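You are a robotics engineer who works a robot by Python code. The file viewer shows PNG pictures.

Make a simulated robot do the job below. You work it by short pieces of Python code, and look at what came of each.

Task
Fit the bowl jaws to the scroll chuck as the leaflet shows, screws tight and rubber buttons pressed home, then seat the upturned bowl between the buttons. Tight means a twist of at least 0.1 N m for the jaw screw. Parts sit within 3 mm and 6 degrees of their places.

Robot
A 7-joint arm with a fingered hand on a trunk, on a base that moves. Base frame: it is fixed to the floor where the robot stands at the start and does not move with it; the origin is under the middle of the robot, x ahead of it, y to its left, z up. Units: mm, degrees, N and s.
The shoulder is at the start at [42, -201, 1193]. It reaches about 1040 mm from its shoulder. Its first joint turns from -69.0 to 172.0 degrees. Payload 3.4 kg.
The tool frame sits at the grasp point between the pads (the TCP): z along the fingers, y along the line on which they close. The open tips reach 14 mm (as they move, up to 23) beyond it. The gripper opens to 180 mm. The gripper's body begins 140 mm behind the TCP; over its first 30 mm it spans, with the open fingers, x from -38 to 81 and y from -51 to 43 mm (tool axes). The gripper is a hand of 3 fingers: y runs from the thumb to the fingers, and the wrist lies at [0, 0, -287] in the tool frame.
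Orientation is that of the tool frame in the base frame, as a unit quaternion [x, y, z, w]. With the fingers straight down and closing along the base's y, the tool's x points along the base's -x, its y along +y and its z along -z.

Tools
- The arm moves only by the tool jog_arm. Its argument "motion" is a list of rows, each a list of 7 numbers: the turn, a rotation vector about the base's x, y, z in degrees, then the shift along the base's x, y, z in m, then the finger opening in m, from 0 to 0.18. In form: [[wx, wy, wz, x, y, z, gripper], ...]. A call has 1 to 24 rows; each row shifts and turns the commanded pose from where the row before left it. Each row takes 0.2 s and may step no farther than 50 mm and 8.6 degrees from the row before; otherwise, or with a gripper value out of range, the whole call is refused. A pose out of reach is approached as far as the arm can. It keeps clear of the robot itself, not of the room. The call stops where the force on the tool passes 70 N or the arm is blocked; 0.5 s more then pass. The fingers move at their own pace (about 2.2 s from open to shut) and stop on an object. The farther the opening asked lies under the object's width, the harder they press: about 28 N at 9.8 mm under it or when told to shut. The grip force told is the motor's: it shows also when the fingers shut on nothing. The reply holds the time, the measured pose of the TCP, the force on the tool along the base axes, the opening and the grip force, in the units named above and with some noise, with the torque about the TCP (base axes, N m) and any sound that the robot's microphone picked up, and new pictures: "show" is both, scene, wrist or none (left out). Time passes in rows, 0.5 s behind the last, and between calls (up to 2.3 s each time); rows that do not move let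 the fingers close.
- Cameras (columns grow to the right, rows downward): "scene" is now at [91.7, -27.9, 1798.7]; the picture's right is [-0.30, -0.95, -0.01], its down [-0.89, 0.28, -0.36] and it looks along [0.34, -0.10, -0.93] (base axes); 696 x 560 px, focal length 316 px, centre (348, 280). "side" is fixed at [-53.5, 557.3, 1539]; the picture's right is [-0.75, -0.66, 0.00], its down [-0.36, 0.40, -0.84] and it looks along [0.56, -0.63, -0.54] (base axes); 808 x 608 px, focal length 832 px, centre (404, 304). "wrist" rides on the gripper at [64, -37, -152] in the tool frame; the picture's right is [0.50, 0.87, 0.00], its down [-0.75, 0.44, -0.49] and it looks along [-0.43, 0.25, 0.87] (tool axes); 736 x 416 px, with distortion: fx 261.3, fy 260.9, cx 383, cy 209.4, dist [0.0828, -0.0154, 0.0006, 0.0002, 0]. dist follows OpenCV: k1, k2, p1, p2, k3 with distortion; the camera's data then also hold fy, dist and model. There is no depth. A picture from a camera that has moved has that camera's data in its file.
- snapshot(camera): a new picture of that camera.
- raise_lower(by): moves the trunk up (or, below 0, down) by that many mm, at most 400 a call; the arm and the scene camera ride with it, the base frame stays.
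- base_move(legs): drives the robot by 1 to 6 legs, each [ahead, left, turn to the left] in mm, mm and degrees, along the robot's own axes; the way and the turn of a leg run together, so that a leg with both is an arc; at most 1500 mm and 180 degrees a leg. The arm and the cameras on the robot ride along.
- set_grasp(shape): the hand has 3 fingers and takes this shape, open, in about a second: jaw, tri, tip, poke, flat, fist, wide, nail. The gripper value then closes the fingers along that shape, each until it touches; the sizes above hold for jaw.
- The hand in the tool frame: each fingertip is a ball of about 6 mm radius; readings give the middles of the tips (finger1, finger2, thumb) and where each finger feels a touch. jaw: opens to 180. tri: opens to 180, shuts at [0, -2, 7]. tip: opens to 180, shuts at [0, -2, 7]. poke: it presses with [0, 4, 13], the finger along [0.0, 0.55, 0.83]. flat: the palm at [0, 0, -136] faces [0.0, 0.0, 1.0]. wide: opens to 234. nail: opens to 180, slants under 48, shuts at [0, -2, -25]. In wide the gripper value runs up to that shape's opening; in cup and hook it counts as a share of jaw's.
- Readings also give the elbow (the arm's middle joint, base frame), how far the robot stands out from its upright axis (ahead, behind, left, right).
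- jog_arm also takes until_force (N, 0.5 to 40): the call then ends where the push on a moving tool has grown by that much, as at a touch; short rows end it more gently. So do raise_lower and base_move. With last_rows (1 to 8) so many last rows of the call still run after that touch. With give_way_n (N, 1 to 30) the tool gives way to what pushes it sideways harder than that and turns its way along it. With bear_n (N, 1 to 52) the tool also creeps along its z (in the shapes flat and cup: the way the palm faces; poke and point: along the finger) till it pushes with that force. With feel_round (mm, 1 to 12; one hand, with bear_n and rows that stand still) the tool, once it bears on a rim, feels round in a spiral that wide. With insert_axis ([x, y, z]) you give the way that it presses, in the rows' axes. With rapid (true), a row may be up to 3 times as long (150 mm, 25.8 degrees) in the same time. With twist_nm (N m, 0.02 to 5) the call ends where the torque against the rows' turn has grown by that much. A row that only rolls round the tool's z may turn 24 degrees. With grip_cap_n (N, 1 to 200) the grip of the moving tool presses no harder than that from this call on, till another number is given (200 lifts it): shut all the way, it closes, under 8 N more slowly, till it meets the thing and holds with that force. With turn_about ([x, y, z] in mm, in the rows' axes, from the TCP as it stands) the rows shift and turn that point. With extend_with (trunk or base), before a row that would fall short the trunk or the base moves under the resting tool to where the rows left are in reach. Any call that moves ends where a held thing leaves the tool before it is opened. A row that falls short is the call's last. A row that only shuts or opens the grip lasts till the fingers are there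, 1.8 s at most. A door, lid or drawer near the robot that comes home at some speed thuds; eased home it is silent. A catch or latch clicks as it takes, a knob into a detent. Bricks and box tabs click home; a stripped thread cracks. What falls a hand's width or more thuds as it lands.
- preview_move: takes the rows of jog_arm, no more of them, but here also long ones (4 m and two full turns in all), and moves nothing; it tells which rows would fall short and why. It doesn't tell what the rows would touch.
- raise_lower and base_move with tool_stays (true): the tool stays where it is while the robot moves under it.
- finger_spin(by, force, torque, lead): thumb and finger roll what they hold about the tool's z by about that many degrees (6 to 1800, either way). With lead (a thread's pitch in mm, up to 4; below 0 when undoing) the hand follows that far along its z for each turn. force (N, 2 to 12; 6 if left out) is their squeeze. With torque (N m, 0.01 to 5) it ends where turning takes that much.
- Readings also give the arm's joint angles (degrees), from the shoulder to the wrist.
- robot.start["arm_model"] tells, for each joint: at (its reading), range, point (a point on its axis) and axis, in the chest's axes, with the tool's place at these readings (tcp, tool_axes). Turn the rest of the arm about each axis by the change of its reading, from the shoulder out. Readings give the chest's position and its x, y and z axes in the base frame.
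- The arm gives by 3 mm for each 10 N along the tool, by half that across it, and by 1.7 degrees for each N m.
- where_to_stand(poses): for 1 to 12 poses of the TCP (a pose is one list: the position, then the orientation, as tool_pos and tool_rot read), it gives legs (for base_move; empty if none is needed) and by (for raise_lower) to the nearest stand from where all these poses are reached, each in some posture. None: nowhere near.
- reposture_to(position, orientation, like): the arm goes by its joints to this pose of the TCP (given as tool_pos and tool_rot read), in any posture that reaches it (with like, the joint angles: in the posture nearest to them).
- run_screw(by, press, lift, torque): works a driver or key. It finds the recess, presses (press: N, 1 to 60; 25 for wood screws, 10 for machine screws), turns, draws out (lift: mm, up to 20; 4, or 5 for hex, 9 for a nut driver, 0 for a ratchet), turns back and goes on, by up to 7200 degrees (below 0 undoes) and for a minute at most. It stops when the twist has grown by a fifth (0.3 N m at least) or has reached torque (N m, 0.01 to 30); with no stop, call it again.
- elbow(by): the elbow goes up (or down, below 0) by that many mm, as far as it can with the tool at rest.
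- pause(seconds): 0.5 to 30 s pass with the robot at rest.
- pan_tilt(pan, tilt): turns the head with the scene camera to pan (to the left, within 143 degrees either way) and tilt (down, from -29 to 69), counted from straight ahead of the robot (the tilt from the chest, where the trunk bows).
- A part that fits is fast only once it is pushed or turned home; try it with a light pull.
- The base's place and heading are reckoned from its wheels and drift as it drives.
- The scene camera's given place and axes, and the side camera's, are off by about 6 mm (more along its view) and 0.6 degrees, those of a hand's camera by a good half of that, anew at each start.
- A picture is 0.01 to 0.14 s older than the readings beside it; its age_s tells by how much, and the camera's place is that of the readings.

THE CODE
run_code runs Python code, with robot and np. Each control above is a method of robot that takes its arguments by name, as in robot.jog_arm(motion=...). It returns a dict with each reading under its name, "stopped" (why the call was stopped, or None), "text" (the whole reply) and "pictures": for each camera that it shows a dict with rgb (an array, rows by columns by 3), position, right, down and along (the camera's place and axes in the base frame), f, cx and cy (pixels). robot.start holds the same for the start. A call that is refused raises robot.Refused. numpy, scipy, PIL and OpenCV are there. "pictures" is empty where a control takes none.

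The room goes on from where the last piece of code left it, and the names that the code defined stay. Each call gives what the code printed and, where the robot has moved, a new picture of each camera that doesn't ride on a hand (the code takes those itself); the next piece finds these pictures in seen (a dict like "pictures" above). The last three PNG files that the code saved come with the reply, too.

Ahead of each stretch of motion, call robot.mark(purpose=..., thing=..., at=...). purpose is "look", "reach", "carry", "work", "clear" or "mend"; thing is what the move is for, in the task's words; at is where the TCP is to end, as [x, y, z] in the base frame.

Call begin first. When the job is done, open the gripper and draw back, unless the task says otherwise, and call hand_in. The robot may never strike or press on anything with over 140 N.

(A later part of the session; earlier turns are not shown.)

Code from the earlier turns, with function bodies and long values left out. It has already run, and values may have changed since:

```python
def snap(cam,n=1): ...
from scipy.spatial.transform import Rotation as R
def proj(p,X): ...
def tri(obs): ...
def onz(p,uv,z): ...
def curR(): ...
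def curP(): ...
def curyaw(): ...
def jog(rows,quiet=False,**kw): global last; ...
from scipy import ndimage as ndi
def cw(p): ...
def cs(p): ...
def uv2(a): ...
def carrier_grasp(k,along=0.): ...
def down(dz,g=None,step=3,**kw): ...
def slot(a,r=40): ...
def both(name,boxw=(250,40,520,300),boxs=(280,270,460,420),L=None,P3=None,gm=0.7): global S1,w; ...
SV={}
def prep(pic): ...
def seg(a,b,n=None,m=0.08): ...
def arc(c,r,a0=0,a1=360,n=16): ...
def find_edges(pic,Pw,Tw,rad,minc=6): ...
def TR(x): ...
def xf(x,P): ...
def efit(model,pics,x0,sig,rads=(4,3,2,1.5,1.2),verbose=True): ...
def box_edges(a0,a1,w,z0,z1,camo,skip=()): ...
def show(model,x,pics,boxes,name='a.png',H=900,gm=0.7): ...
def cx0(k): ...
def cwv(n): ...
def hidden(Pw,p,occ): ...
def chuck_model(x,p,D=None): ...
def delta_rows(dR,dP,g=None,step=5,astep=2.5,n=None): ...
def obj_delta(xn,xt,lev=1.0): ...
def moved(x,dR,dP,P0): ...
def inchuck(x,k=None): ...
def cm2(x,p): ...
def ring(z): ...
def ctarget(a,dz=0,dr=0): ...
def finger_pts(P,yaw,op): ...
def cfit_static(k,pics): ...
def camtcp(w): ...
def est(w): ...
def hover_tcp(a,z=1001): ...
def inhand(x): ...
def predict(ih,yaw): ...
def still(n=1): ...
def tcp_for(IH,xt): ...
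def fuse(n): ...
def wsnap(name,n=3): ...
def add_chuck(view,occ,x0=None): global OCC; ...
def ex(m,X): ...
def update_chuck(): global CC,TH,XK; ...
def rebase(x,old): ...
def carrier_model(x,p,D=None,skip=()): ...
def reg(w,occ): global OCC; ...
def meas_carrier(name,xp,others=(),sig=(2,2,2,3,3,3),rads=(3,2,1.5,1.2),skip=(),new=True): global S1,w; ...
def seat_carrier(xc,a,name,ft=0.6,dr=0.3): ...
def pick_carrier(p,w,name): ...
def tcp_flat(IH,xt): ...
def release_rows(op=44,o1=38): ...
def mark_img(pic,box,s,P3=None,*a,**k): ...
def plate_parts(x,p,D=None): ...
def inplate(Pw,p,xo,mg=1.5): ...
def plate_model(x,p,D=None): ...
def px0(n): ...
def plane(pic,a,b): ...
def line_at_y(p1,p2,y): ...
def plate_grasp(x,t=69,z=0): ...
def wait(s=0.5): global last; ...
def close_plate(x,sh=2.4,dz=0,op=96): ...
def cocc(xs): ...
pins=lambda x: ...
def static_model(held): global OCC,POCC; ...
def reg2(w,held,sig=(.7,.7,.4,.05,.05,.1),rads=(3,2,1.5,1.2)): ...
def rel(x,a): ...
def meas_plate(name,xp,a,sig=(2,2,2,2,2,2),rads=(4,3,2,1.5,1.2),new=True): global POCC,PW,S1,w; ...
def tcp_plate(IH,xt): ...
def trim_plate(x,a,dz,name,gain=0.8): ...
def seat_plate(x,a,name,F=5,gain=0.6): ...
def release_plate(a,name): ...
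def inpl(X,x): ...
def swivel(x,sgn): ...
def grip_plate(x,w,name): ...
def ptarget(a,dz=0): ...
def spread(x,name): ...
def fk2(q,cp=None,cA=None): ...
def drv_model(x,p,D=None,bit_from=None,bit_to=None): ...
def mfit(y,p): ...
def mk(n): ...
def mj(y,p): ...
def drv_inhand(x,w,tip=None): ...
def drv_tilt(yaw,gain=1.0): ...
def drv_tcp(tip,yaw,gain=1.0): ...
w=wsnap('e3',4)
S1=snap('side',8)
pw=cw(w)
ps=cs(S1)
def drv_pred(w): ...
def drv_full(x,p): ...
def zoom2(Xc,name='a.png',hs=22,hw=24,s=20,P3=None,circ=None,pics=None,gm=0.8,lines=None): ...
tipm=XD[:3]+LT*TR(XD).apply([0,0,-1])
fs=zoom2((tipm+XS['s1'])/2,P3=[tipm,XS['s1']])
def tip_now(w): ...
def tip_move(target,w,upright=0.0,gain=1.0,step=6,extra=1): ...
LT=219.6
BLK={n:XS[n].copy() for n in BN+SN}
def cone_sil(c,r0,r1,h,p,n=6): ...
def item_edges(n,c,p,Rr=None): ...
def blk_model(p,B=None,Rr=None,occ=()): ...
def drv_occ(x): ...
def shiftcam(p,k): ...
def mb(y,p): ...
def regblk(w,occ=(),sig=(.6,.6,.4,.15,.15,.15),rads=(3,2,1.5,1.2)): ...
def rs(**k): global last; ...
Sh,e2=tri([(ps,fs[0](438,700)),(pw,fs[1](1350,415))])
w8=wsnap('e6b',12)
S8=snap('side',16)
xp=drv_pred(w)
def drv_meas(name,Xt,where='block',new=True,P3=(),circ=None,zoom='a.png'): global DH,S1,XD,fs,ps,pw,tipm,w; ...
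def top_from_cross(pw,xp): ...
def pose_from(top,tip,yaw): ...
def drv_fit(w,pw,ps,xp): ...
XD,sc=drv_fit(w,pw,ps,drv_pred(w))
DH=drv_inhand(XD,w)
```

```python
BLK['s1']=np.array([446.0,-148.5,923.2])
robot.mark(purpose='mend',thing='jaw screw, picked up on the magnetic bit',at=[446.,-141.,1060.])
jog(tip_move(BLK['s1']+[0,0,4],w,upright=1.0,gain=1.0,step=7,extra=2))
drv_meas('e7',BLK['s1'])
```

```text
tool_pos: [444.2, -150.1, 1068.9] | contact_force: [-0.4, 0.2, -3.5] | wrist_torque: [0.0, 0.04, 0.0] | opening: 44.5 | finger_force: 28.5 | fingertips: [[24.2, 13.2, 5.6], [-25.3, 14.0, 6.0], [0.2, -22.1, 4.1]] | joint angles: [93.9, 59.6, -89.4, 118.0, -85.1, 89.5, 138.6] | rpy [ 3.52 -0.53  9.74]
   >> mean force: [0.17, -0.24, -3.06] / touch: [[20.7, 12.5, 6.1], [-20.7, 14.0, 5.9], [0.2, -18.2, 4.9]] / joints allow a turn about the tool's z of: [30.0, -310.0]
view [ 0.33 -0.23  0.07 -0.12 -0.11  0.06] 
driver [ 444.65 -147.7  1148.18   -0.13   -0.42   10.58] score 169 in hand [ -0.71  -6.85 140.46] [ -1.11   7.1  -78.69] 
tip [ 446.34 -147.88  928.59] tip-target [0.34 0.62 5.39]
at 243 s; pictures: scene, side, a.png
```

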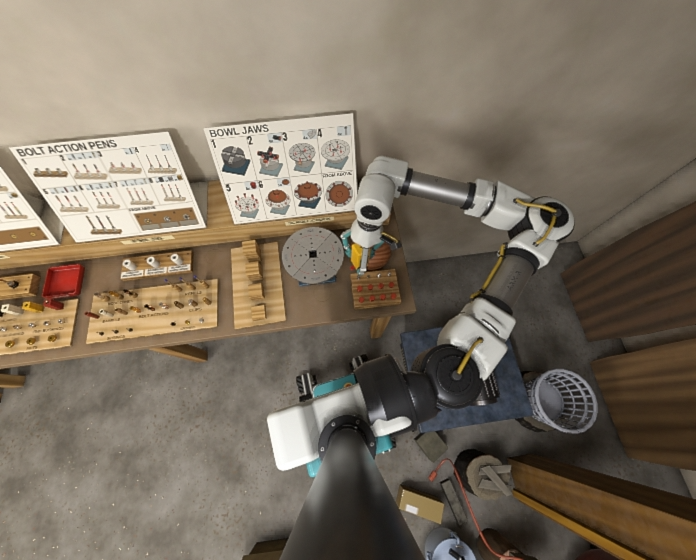

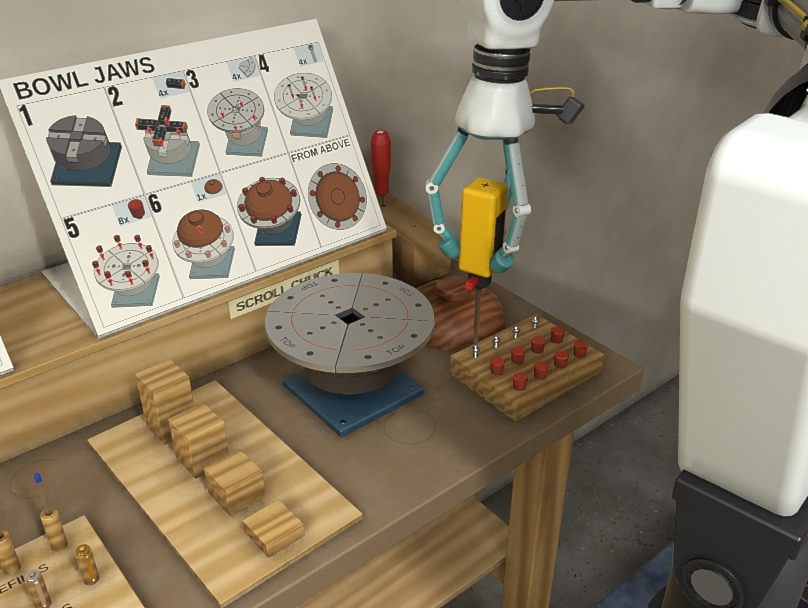

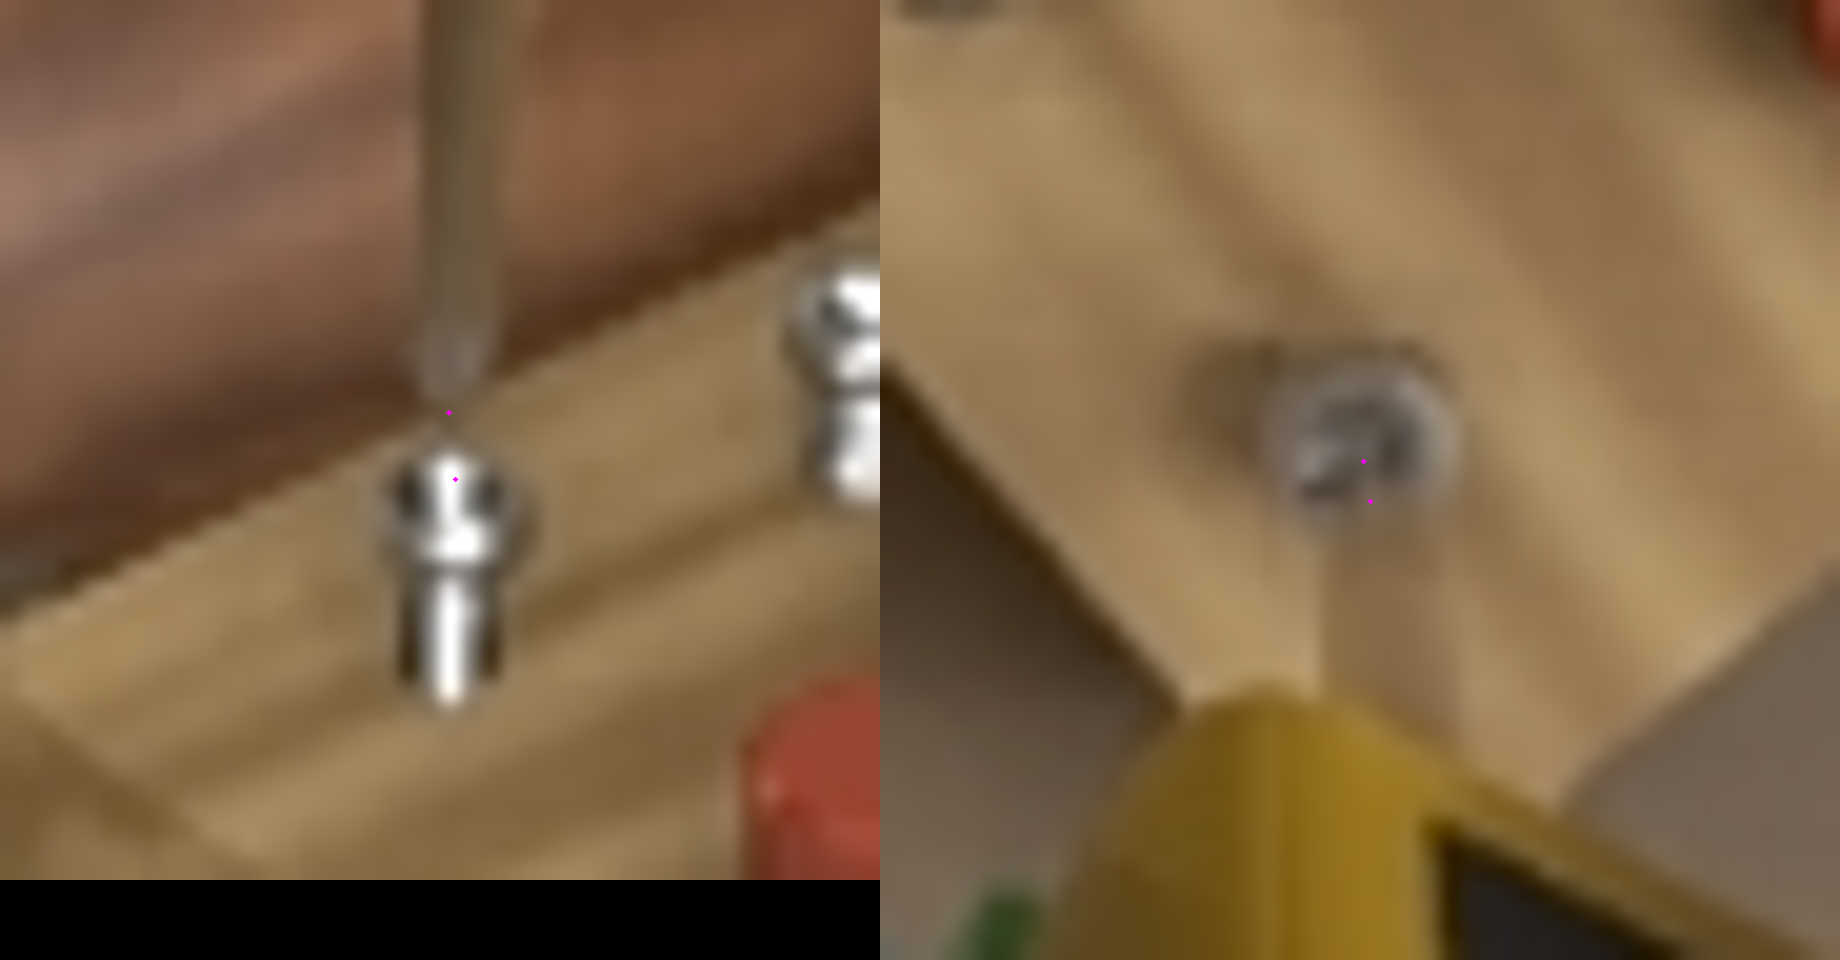

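```python
jog([[0,0,0,-.00015,-.0003,-.0012,0]]+[[0,0,0,0,0,-.0012,0]]*10,until_force=4)
drv_meas('e8',BLK['s1'])
```

```text
stopped: stopped in row 10: the force on the tool changed by as much as was asked; the commanded pose now lies on the row's line, as far along as the tool got | tool_pos: [445.8, -150.7, 1060.9] | contact_force: [0.1, 0.4, -1.6] | wrist_torque: [-0.02, 0.0, -0.03] | opening: 44.7 | finger_force: 27.6 | fingertips: [[24.2, 13.2, 5.6], [-25.3, 14.0, 6.0], [0.0, -21.3, 4.0]] | joint angles: [93.0, 59.7, -89.6, 117.9, -86.0, 88.9, 138.4] | rpy [ 3.52 -0.53  9.74]
   >> touch: [[21.7, 13.0, 6.1], [-21.3, 14.5, 6.1], [-0.4, -17.7, 4.0]] / joints allow a turn about the tool's z of: [30.0, -310.0] / stopped in row 10: the force on the tool changed by as much as was asked; the commanded pose now lies on the row's line, as far along as the tool got
view [ 0.13 -0.21  0.05 -0.09 -0.04  0.23] 
driver [ 445.27 -148.25 1140.06   -0.25   -0.28   12.44] score 168 in hand [  0.52  -7.   140.47] [ -0.38   7.38 -78.66] 
tip [ 446.53 -148.94  920.46] tip-target [ 0.53 -0.44 -2.74]
at 246 s; pictures: scene, side, a.png
```

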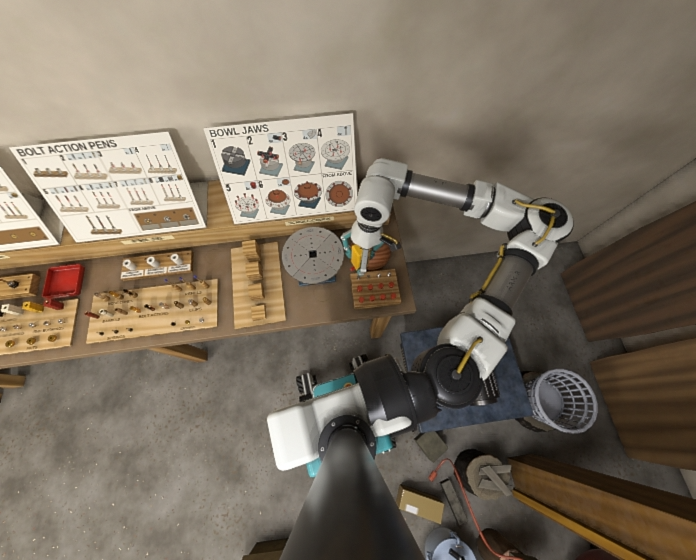

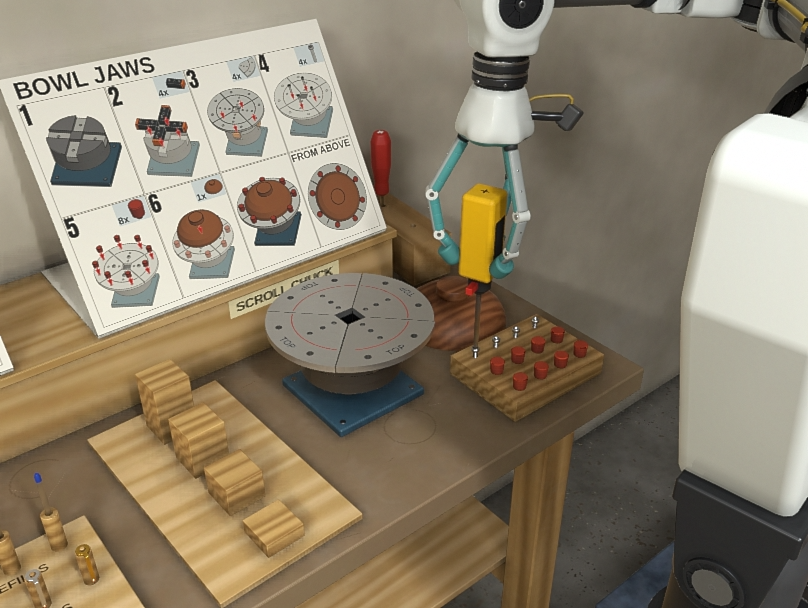

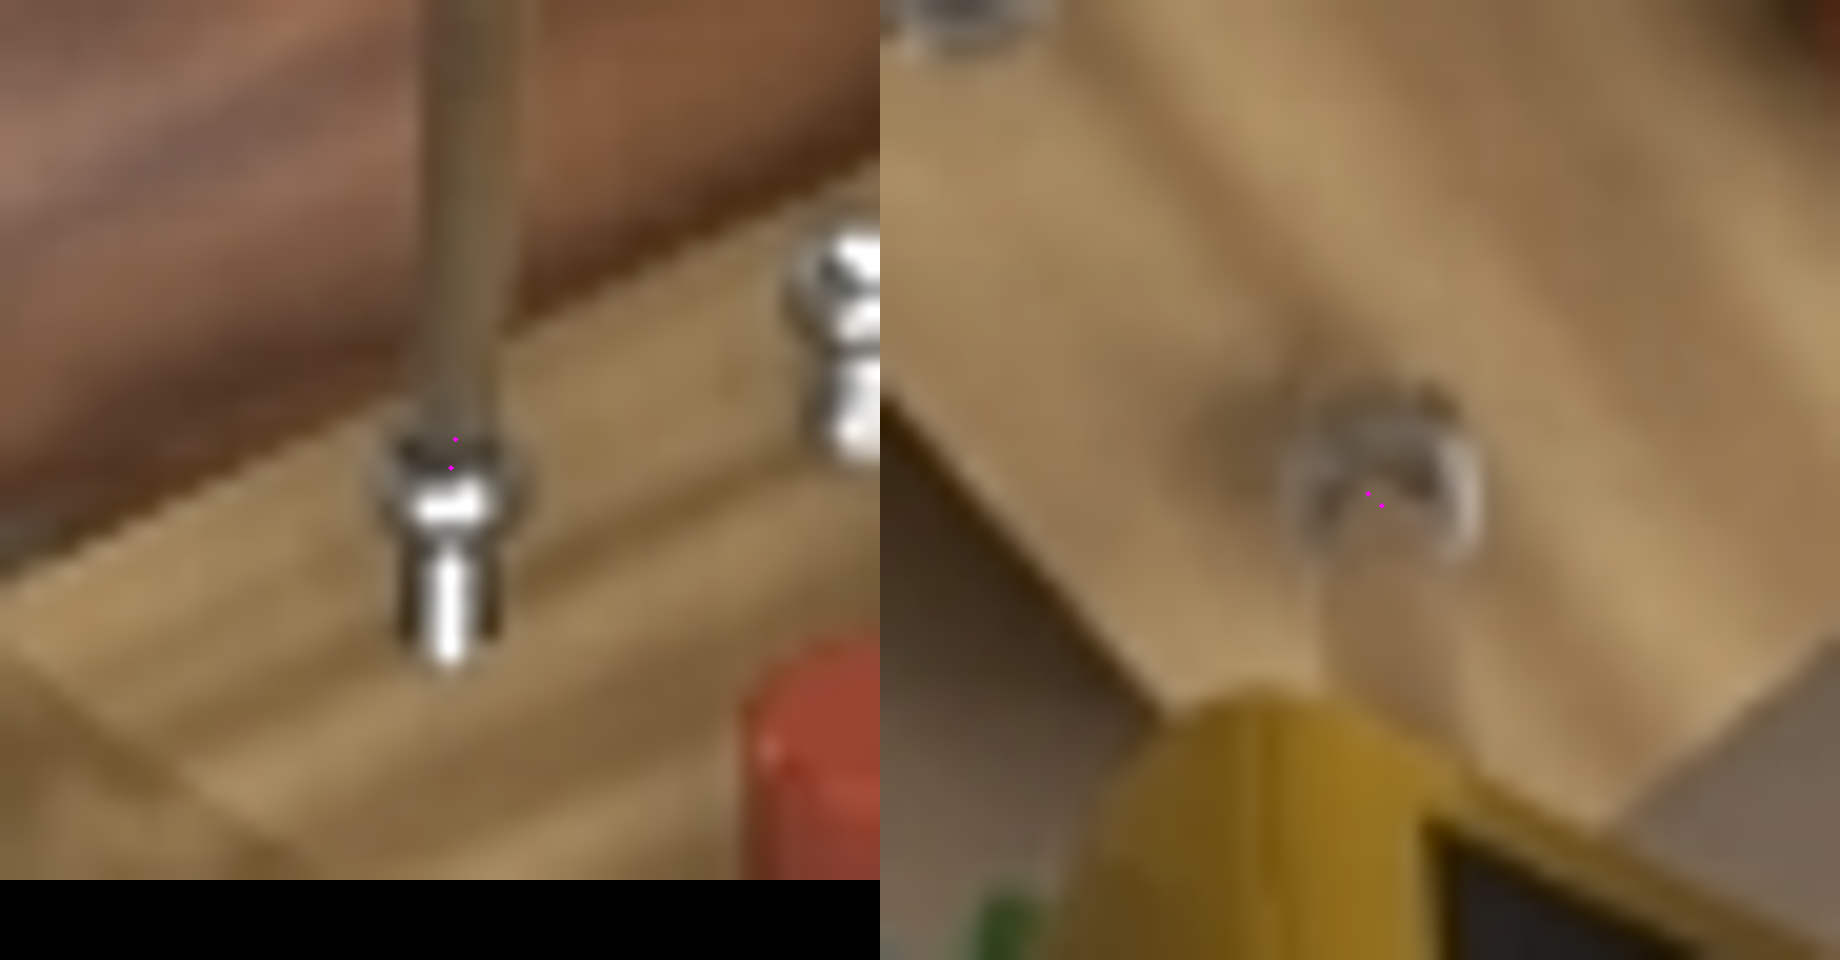

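```python
jog([[0,0,0,-.0004,.0006,.0015,0]]*3+[[0,0,0,0,0,.002,0]]*2+still(1))
drv_meas('e9',BLK['s1'])
```

```text
tool_pos: [442.6, -149.8, 1068.6] | contact_force: [-1.1, 0.6, -2.7] | wrist_torque: [-0.01, 0.0, 0.01] | opening: 44.5 | finger_force: 27.8 | fingertips: [[24.2, 13.2, 5.6], [-24.2, 12.9, 6.0], [0.1, -22.0, 4.7]] | joint angles: [93.6, 59.6, -89.0, 118.2, -85.2, 89.7, 138.9] | rpy [ 3.52 -0.53  9.74]
   >> touch: [[20.6, 12.4, 6.2], [-21.5, 12.6, 6.6], [0.0, -17.7, 3.9]] / joints allow a turn about the tool's z of: [30.0, -310.0]
view [ 0.45 -0.23  0.6  -0.05 -0.1   0.24] 
driver [ 443.38 -146.83 1148.21   -0.21   -0.45    9.74] score 171 in hand [ -1.21  -6.58 140.15] [ -1.51   7.7  -78.98] 
tip [ 445.23 -147.33  928.62] tip-target [-0.77  1.17  5.42]
at 247 s; pictures: scene, side, a.png
```

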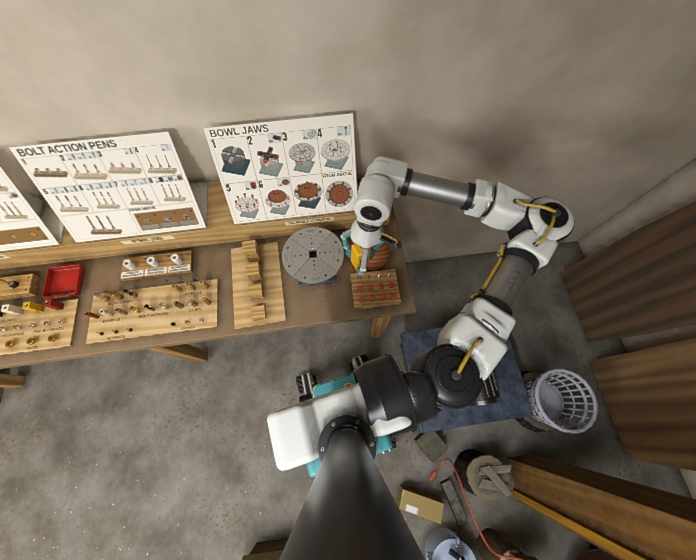

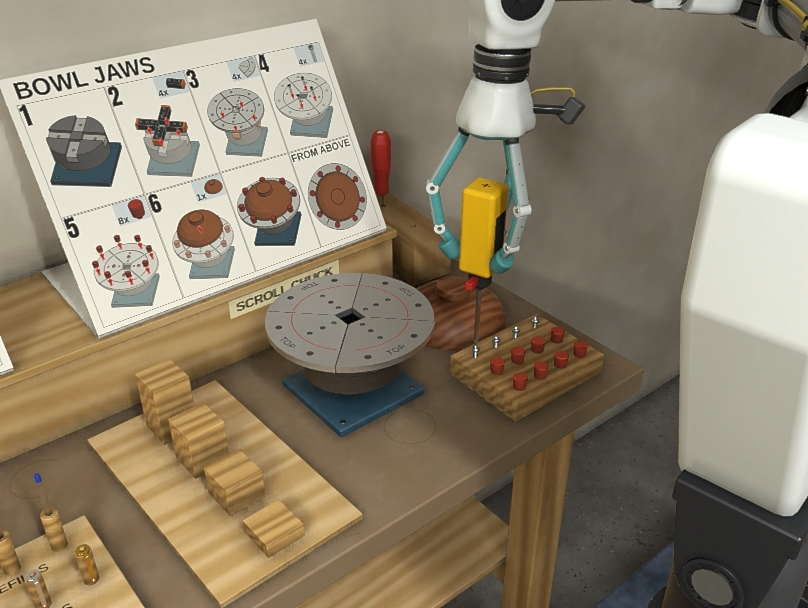

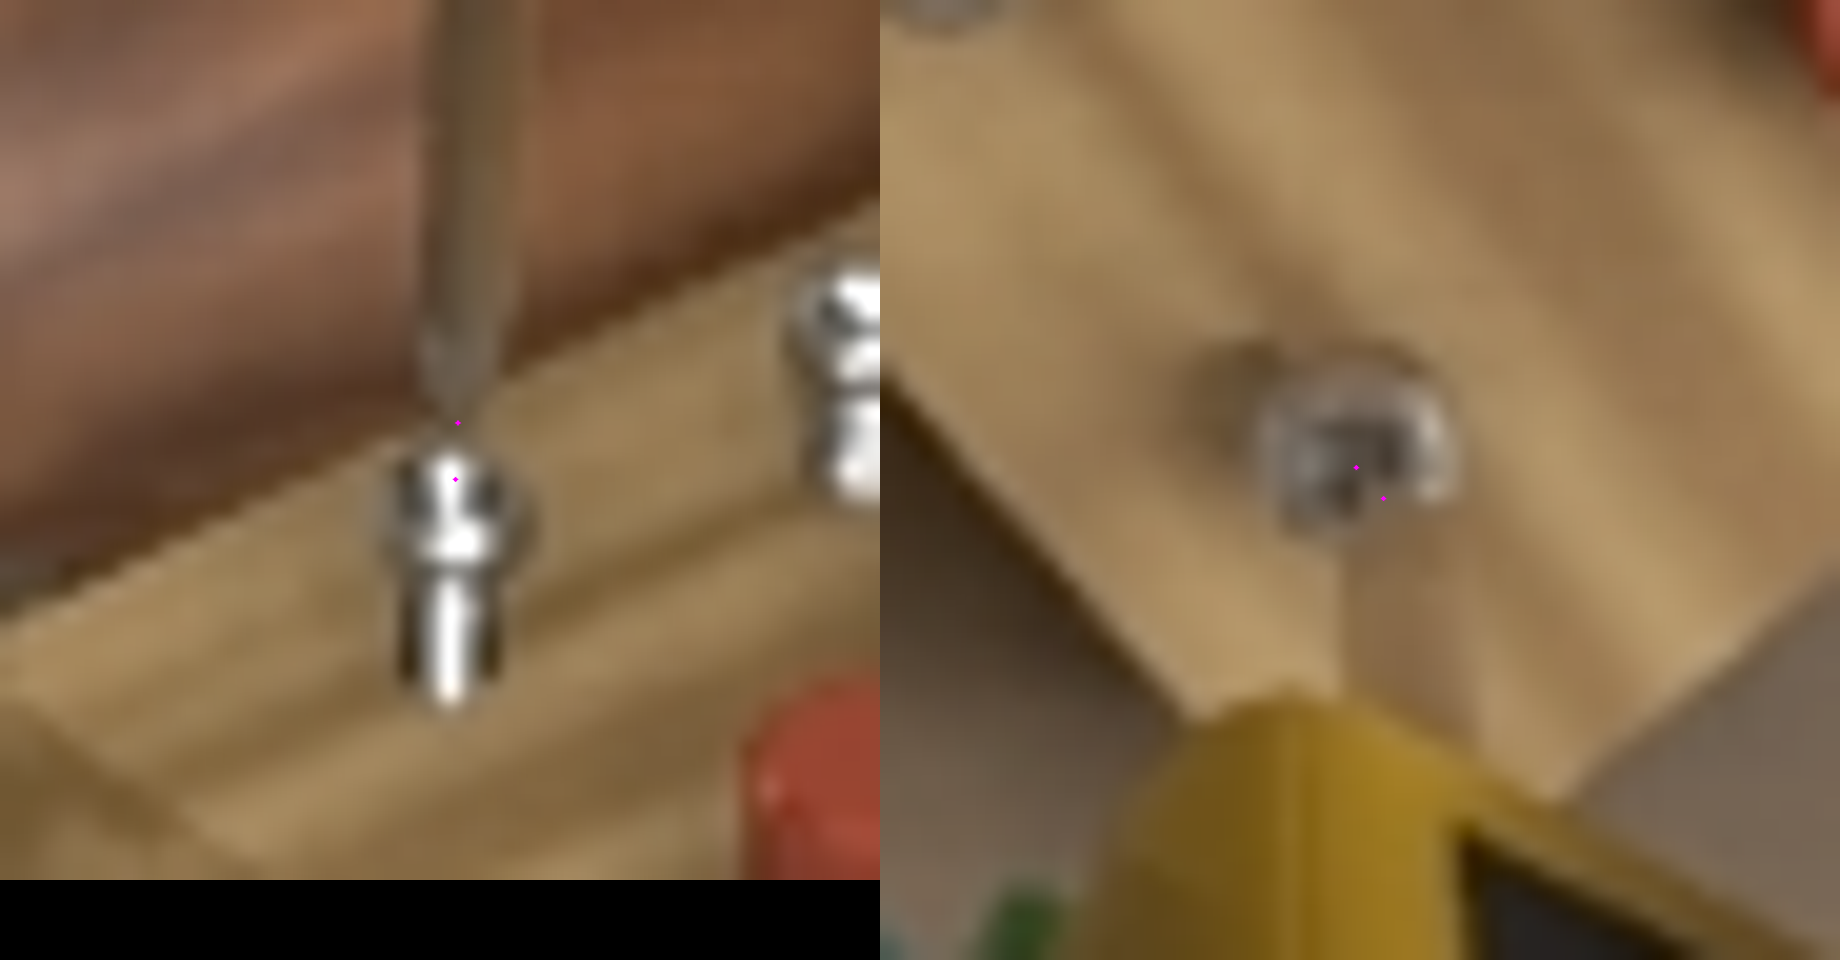

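```python
robot.mark(purpose='reach',thing='second jaw screw',at=[437.,-185.,1068.])
t=tip_now(w); d=BLK['s2']+[0,0,4]-t
rows=[[0,0,0,*(d*f+[0,0,h])/1000,0] for f,h in((.08,3),(.22,1.5),(.32,0),(.26,-2),(.12,-2.5))]
jog([[float(v) for v in r] for r in rows]+still(2))
drv_meas('e10',BLK['s2'])
```

```text
tool_pos: [436.9, -183.7, 1068.0] | contact_force: [0.9, -0.5, -2.7] | wrist_torque: [-0.05, 0.04, 0.01] | opening: 44.7 | finger_force: 28.0 | fingertips: [[24.2, 13.2, 5.6], [-24.1, 14.4, 6.4], [0.7, -21.0, 3.9]] | joint angles: [93.0, 65.3, -88.5, 119.2, -85.3, 90.2, 134.1] | rpy [ 3.52 -0.53  9.85]
   >> mean force: [-0.04, 0.29, -2.83] / touch: [[20.9, 13.2, 5.9], [-20.9, 14.2, 5.9], [-0.1, -18.3, 3.7]] / joints allow a turn about the tool's z of: [40.0, -300.0]
view [ 0.   -0.51  0.43 -0.06  0.02  0.35] 
driver [ 436.25 -181.57 1146.77   -0.17   -0.41   12.27] score 168 in hand [  0.51  -6.87 140.54] [  0.07   7.21 -78.61] 
tip [ 437.94 -181.88  927.18] tip-target [-0.29  0.45  4.18]
at 249 s; pictures: scene, side, a.png
```

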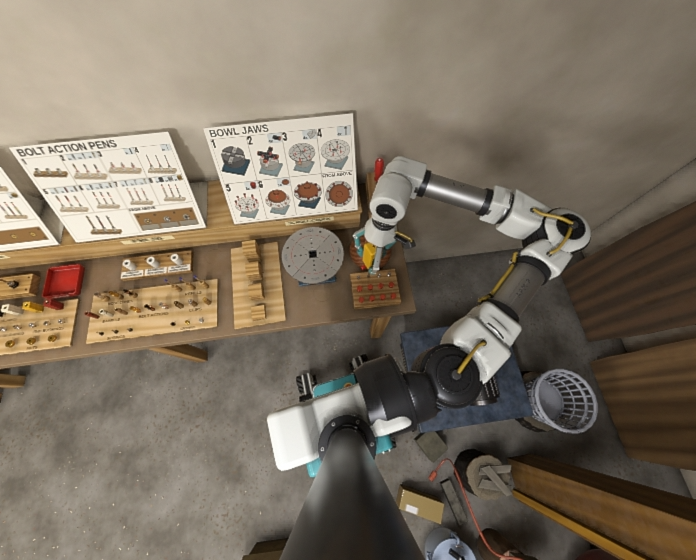

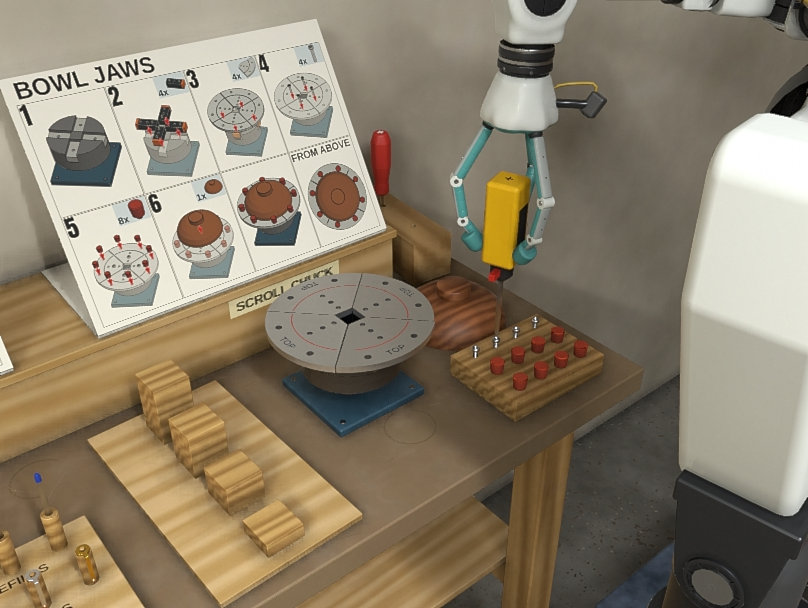

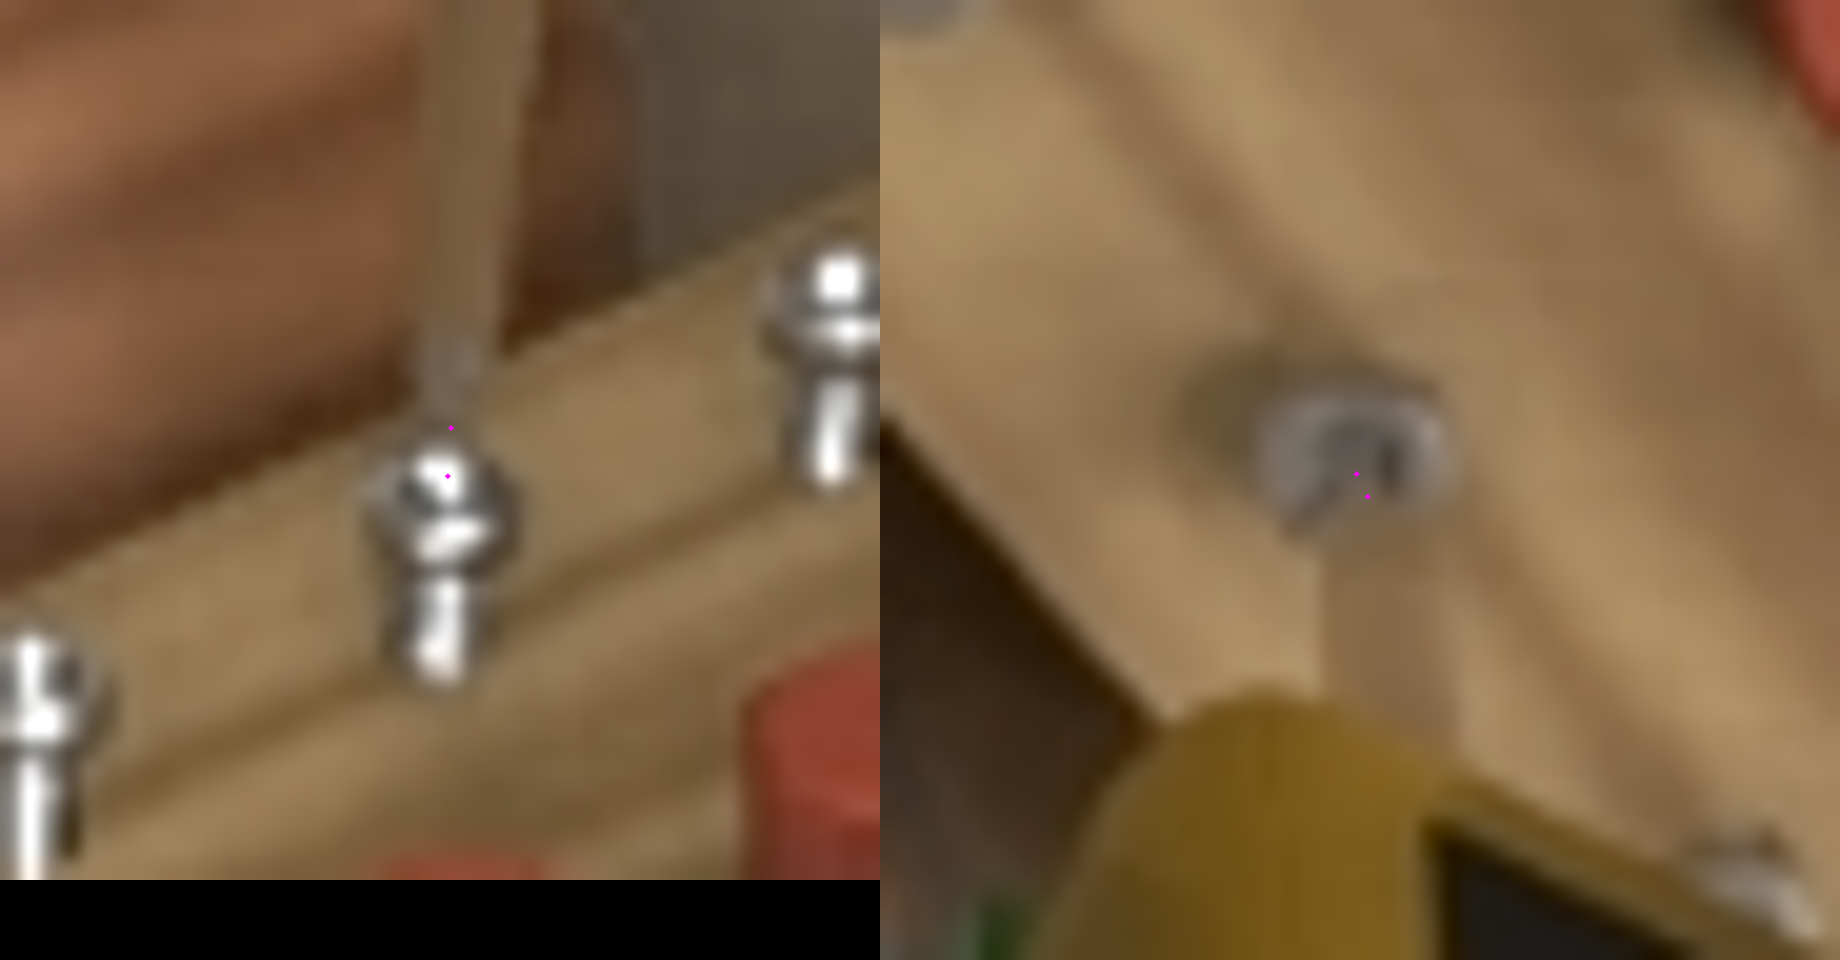

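```python
robot.mark(purpose='work',thing='second jaw screw, seating the bit',at=[437.,-184.,1060.])
jog([[0,0,0,0,-.0003,-.0012,0]]+[[0,0,0,0,0,-.0012,0]]*10,until_force=5)
drv_meas('e11',BLK['s2'])
```

```text
stopped: stopped in row 9: the force on the tool changed by as much as was asked; the commanded pose now lies on the row's line, as far along as the tool got | tool_pos: [437.5, -183.9, 1059.6] | contact_force: [0.6, -0.2, -0.3] | wrist_torque: [0.03, 0.01, 0.02] | opening: 44.7 | finger_force: 28.3 | fingertips: [[24.2, 13.2, 5.6], [-24.1, 14.4, 6.4], [0.7, -21.0, 3.9]] | joint angles: [92.2, 65.3, -88.7, 119.0, -86.0, 89.5, 134.0] | rpy [ 3.52 -0.53  9.74]
   >> touch: [[20.6, 13.4, 6.2], [-20.5, 13.9, 5.8], [0.5, -17.1, 3.2]] / joints allow a turn about the tool's z of: [40.0, -300.0] / stopped in row 9: the force on the tool changed by as much as was asked; the commanded pose now lies on the row's line, as far along as the tool got
view [ 0.1  -0.35  1.25 -0.04 -0.05  0.34] 
driver [ 437.24 -180.95 1140.37   -0.36   -0.29   11.22] score 140 in hand [  0.38  -6.76 139.19] [ -0.49   8.05 -79.91] 
tip [ 438.61 -182.06  920.77] tip-target [ 0.38  0.27 -2.23]
at 251 s; pictures: scene, side, a.png
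```

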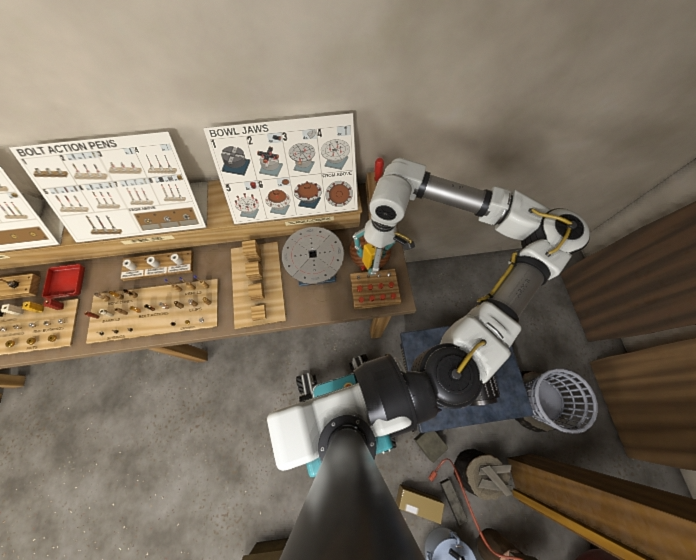

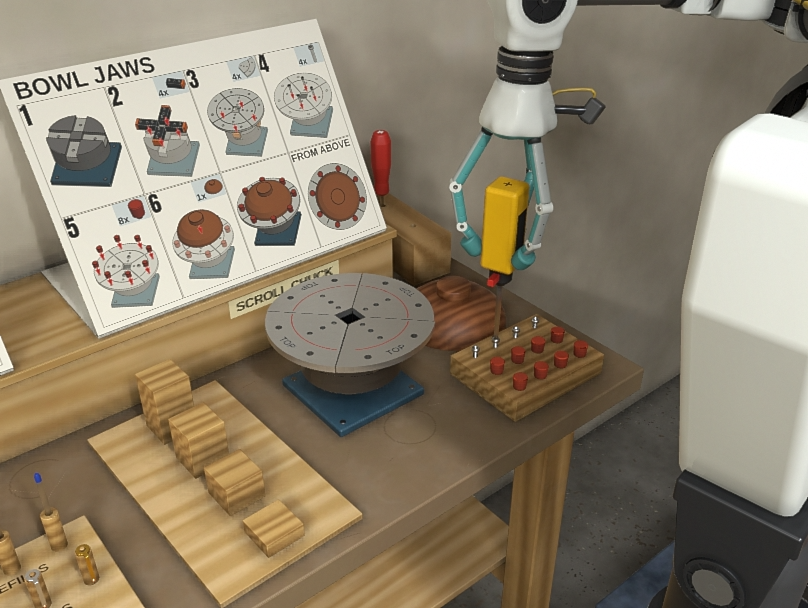

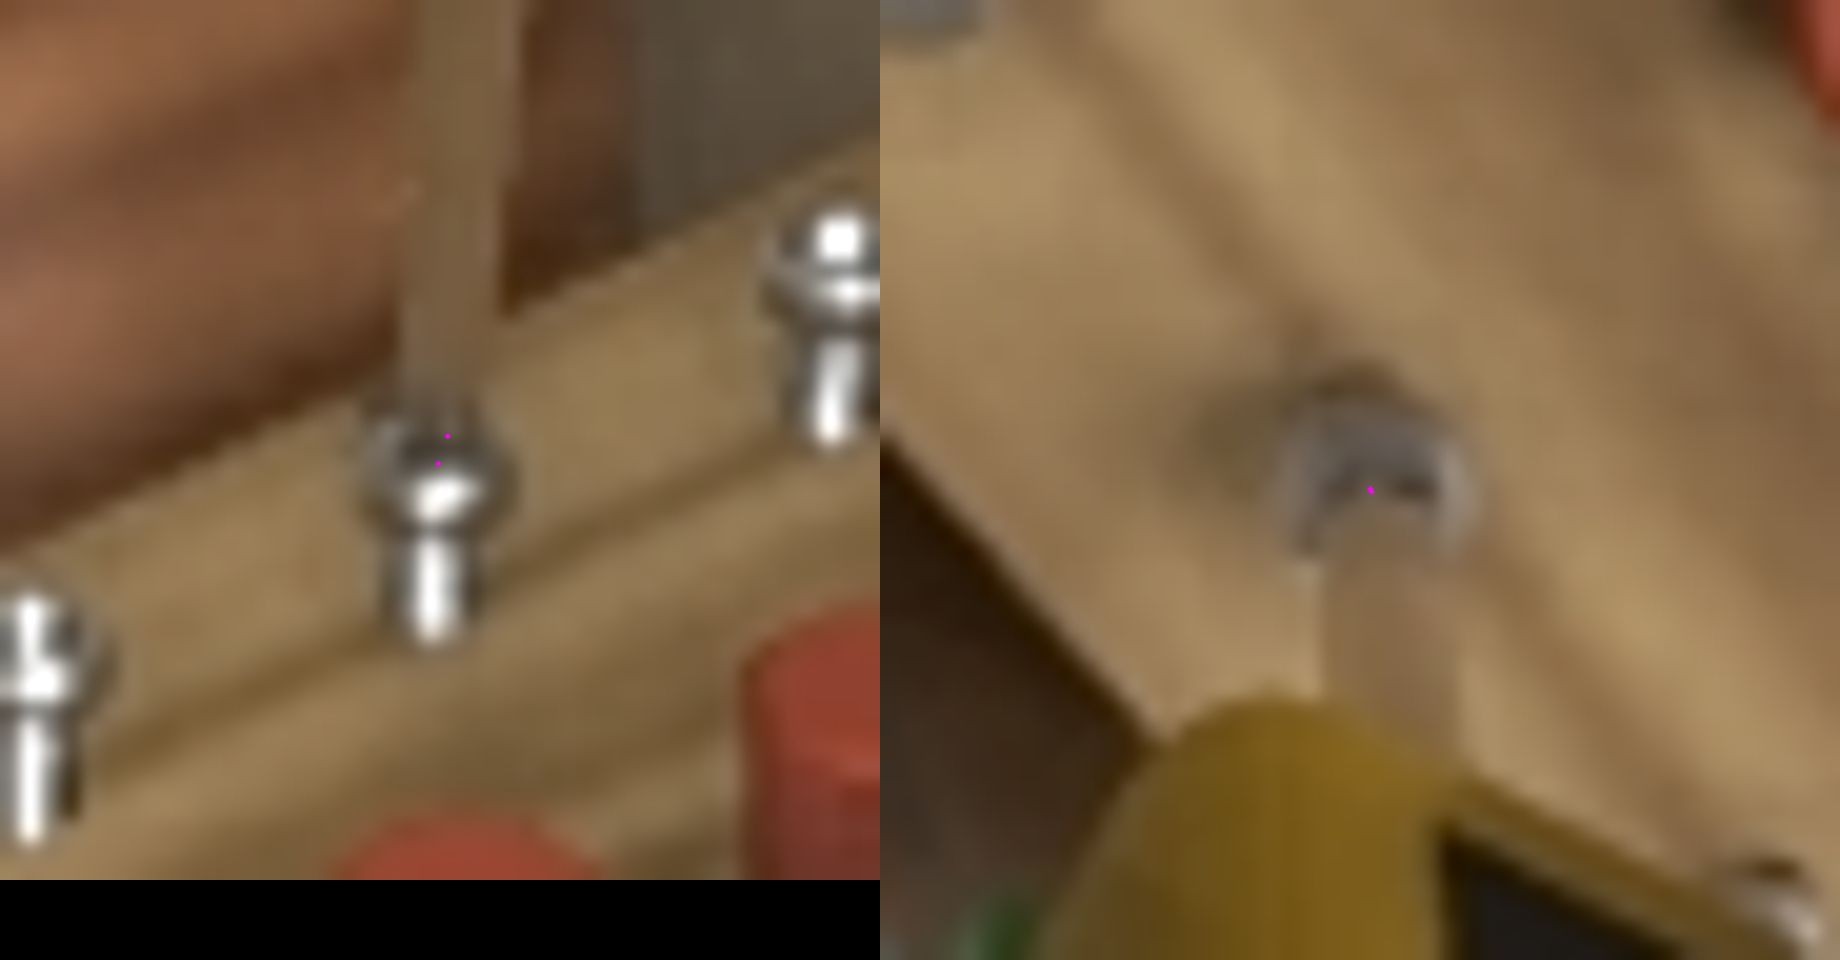

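```python
off=(tip_now(w)-est(w))
jog([[0,0,8,0,0,-.0002,0]]*6+[[0,0,-8,0,0,0,0]]*6+still(2),turn_about=[float(v) for v in off])
drv_meas('e12',BLK['s2'])
```

```text
tool_pos: [437.3, -185.6, 1060.7] | contact_force: [-1.2, -0.3, -2.1] | wrist_torque: [-0.04, 0.02, -0.01] | opening: 44.3 | finger_force: 28.0 | fingertips: [[24.2, 13.2, 5.6], [-24.5, 13.0, 6.0], [0.7, -21.0, 3.9]] | joint angles: [91.7, 65.5, -87.8, 118.9, -85.7, 89.9, 133.6] | rpy [ 3.87 -0.45  9.85]
   >> mean force: [-0.01, 0.0, -2.7] / touch: [[20.7, 12.5, 5.9], [-20.5, 12.8, 5.8], [-0.1, -18.6, 4.3]] / joints allow a turn about the tool's z of: [40.0, -300.0]
view [ 0.33  0.07  0.04  0.01 -0.18  0.33] 
driver [ 437.27 -181.06 1139.39   -0.57   -0.08   10.85] score 141 in hand [  0.18  -7.19 140.79] [ -1.2    9.82 -78.15] 
tip [ 437.97 -183.16  919.8 ] tip-target [-0.26 -0.83 -3.2 ]
at 254 s; pictures: scene, side, a.png
```

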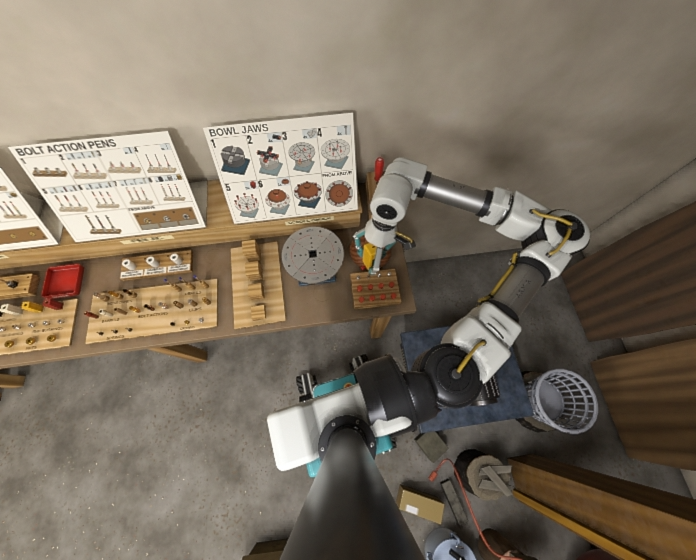

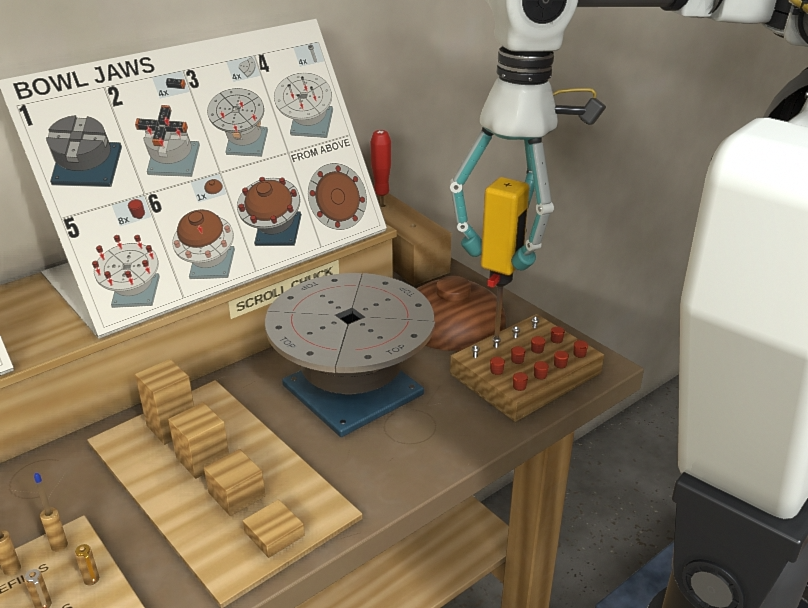

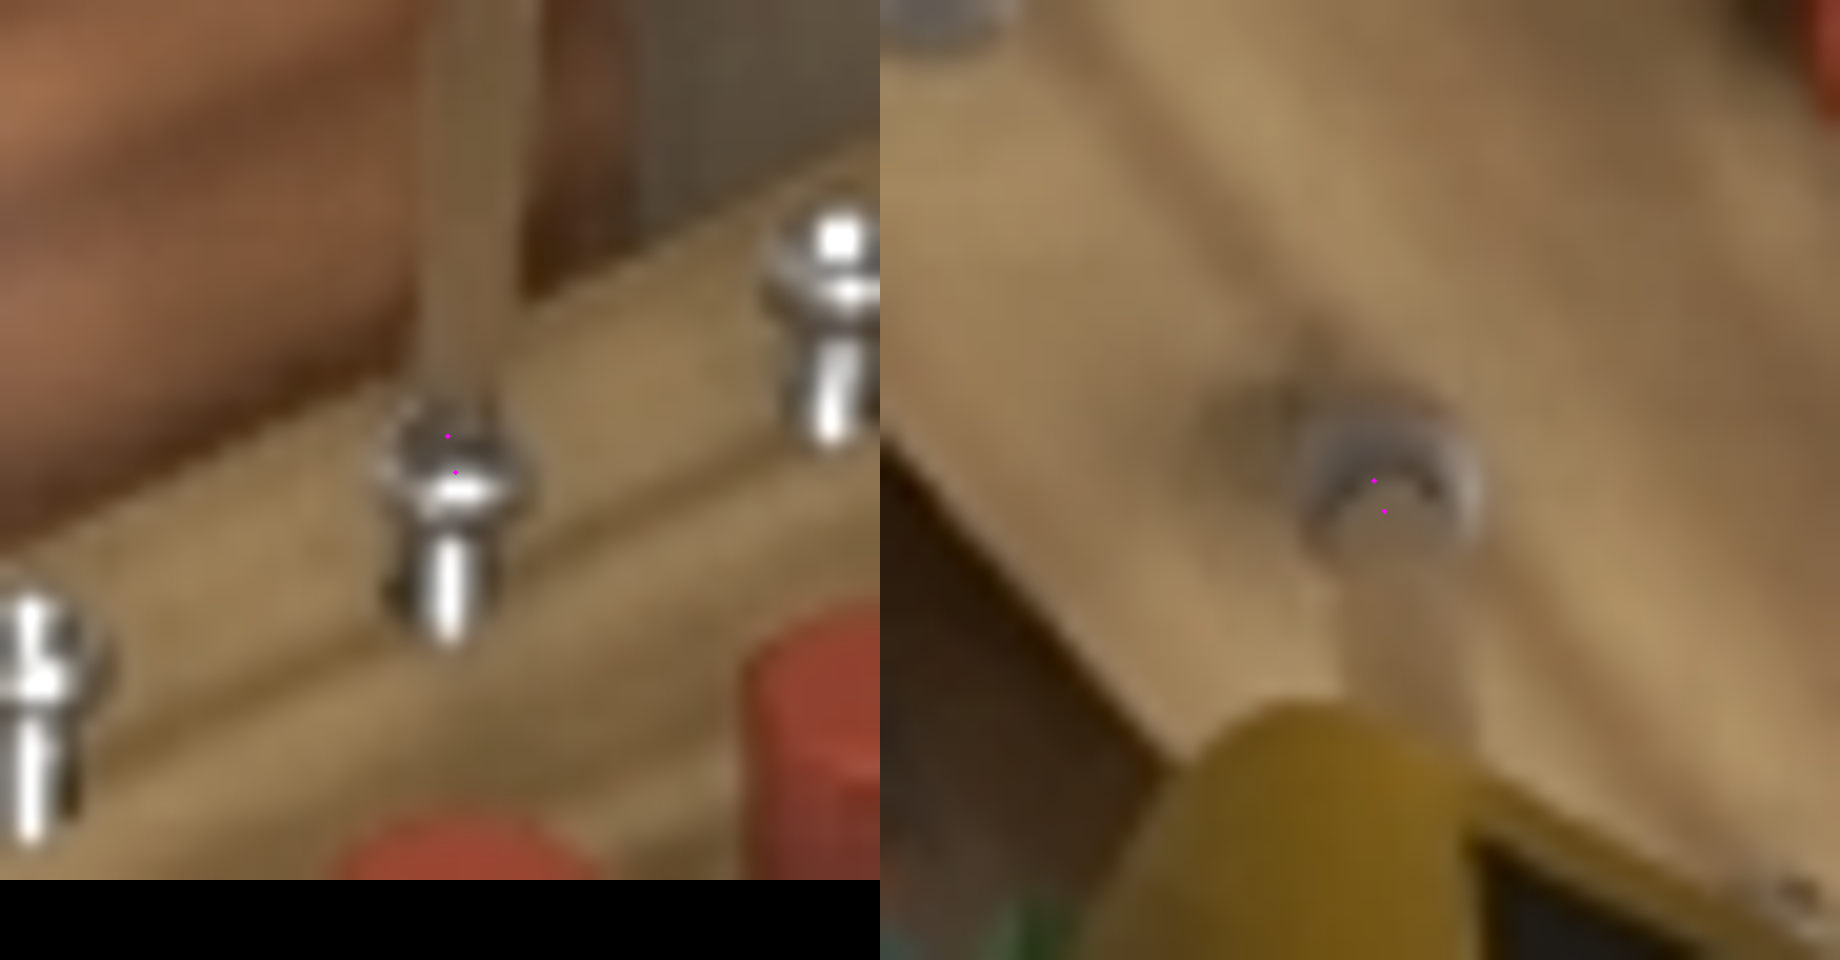

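```python
jog([[0,0,0,0,0,-.001,0]]*5,until_force=5)
z0=curP()[2]
jog([[0,0,0,0,.0002,.0015,0]]*3+[[0,0,0,0,0,.002,0]]*3+still(1))
drv_meas('e13',BLK['s2'])
```

```text
stopped: stopped in row 4: the force on the tool changed by as much as was asked; the commanded pose now lies on the row's line, as far along as the tool got | tool_pos: [437.4, -185.8, 1060.5] | contact_force: [0.6, 0.4, -2.3] | wrist_torque: [0.0, -0.01, 0.01] | opening: 44.8 | finger_force: 27.5 | fingertips: [[24.2, 13.2, 5.6], [-23.5, 14.3, 5.9], [-0.3, -19.4, 3.8]] | joint angles: [91.6, 65.5, -87.6, 118.8, -85.7, 90.0, 133.4] | rpy [ 3.87 -0.45  9.97]
   >> touch: [[20.7, 13.0, 6.4], [-21.4, 13.8, 5.2], [0.5, -16.7, 3.8]] / joints allow a turn about the tool's z of: [40.0, -300.0] / stopped in row 4: the force on the tool changed by as much as was asked; the commanded pose now lies on the row's line, as far along as the tool got
tool_pos: [437.2, -183.5, 1070.6] | contact_force: [0.4, -0.1, -3.8] | wrist_torque: [0.0, 0.02, 0.0] | opening: 44.4 | finger_force: 28.3 | fingertips: [[24.2, 13.2, 5.6], [-23.5, 14.3, 5.9], [-0.3, -19.4, 3.8]] | joint angles: [92.4, 65.2, -86.9, 118.8, -84.8, 91.1, 133.9] | rpy [ 3.87 -0.45  9.97]
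   >> touch: [[21.3, 12.8, 6.1], [-21.2, 14.1, 5.6], [-0.2, -17.6, 3.8]] / joints allow a turn about the tool's z of: [40.0, -300.0]
view [ 0.57 -0.28  0.29 -0.02 -0.17  0.46] 
driver [ 436.85 -178.63 1149.46   -1.02   -0.21   11.53] score 167 in hand [ -0.11  -8.31 140.36] [ -0.95  10.4  -78.44] 
tip [ 438.41 -182.32  929.9 ] tip-target [0.18 0.01 6.9 ]
at 257 s; pictures: scene, side, a.png
```

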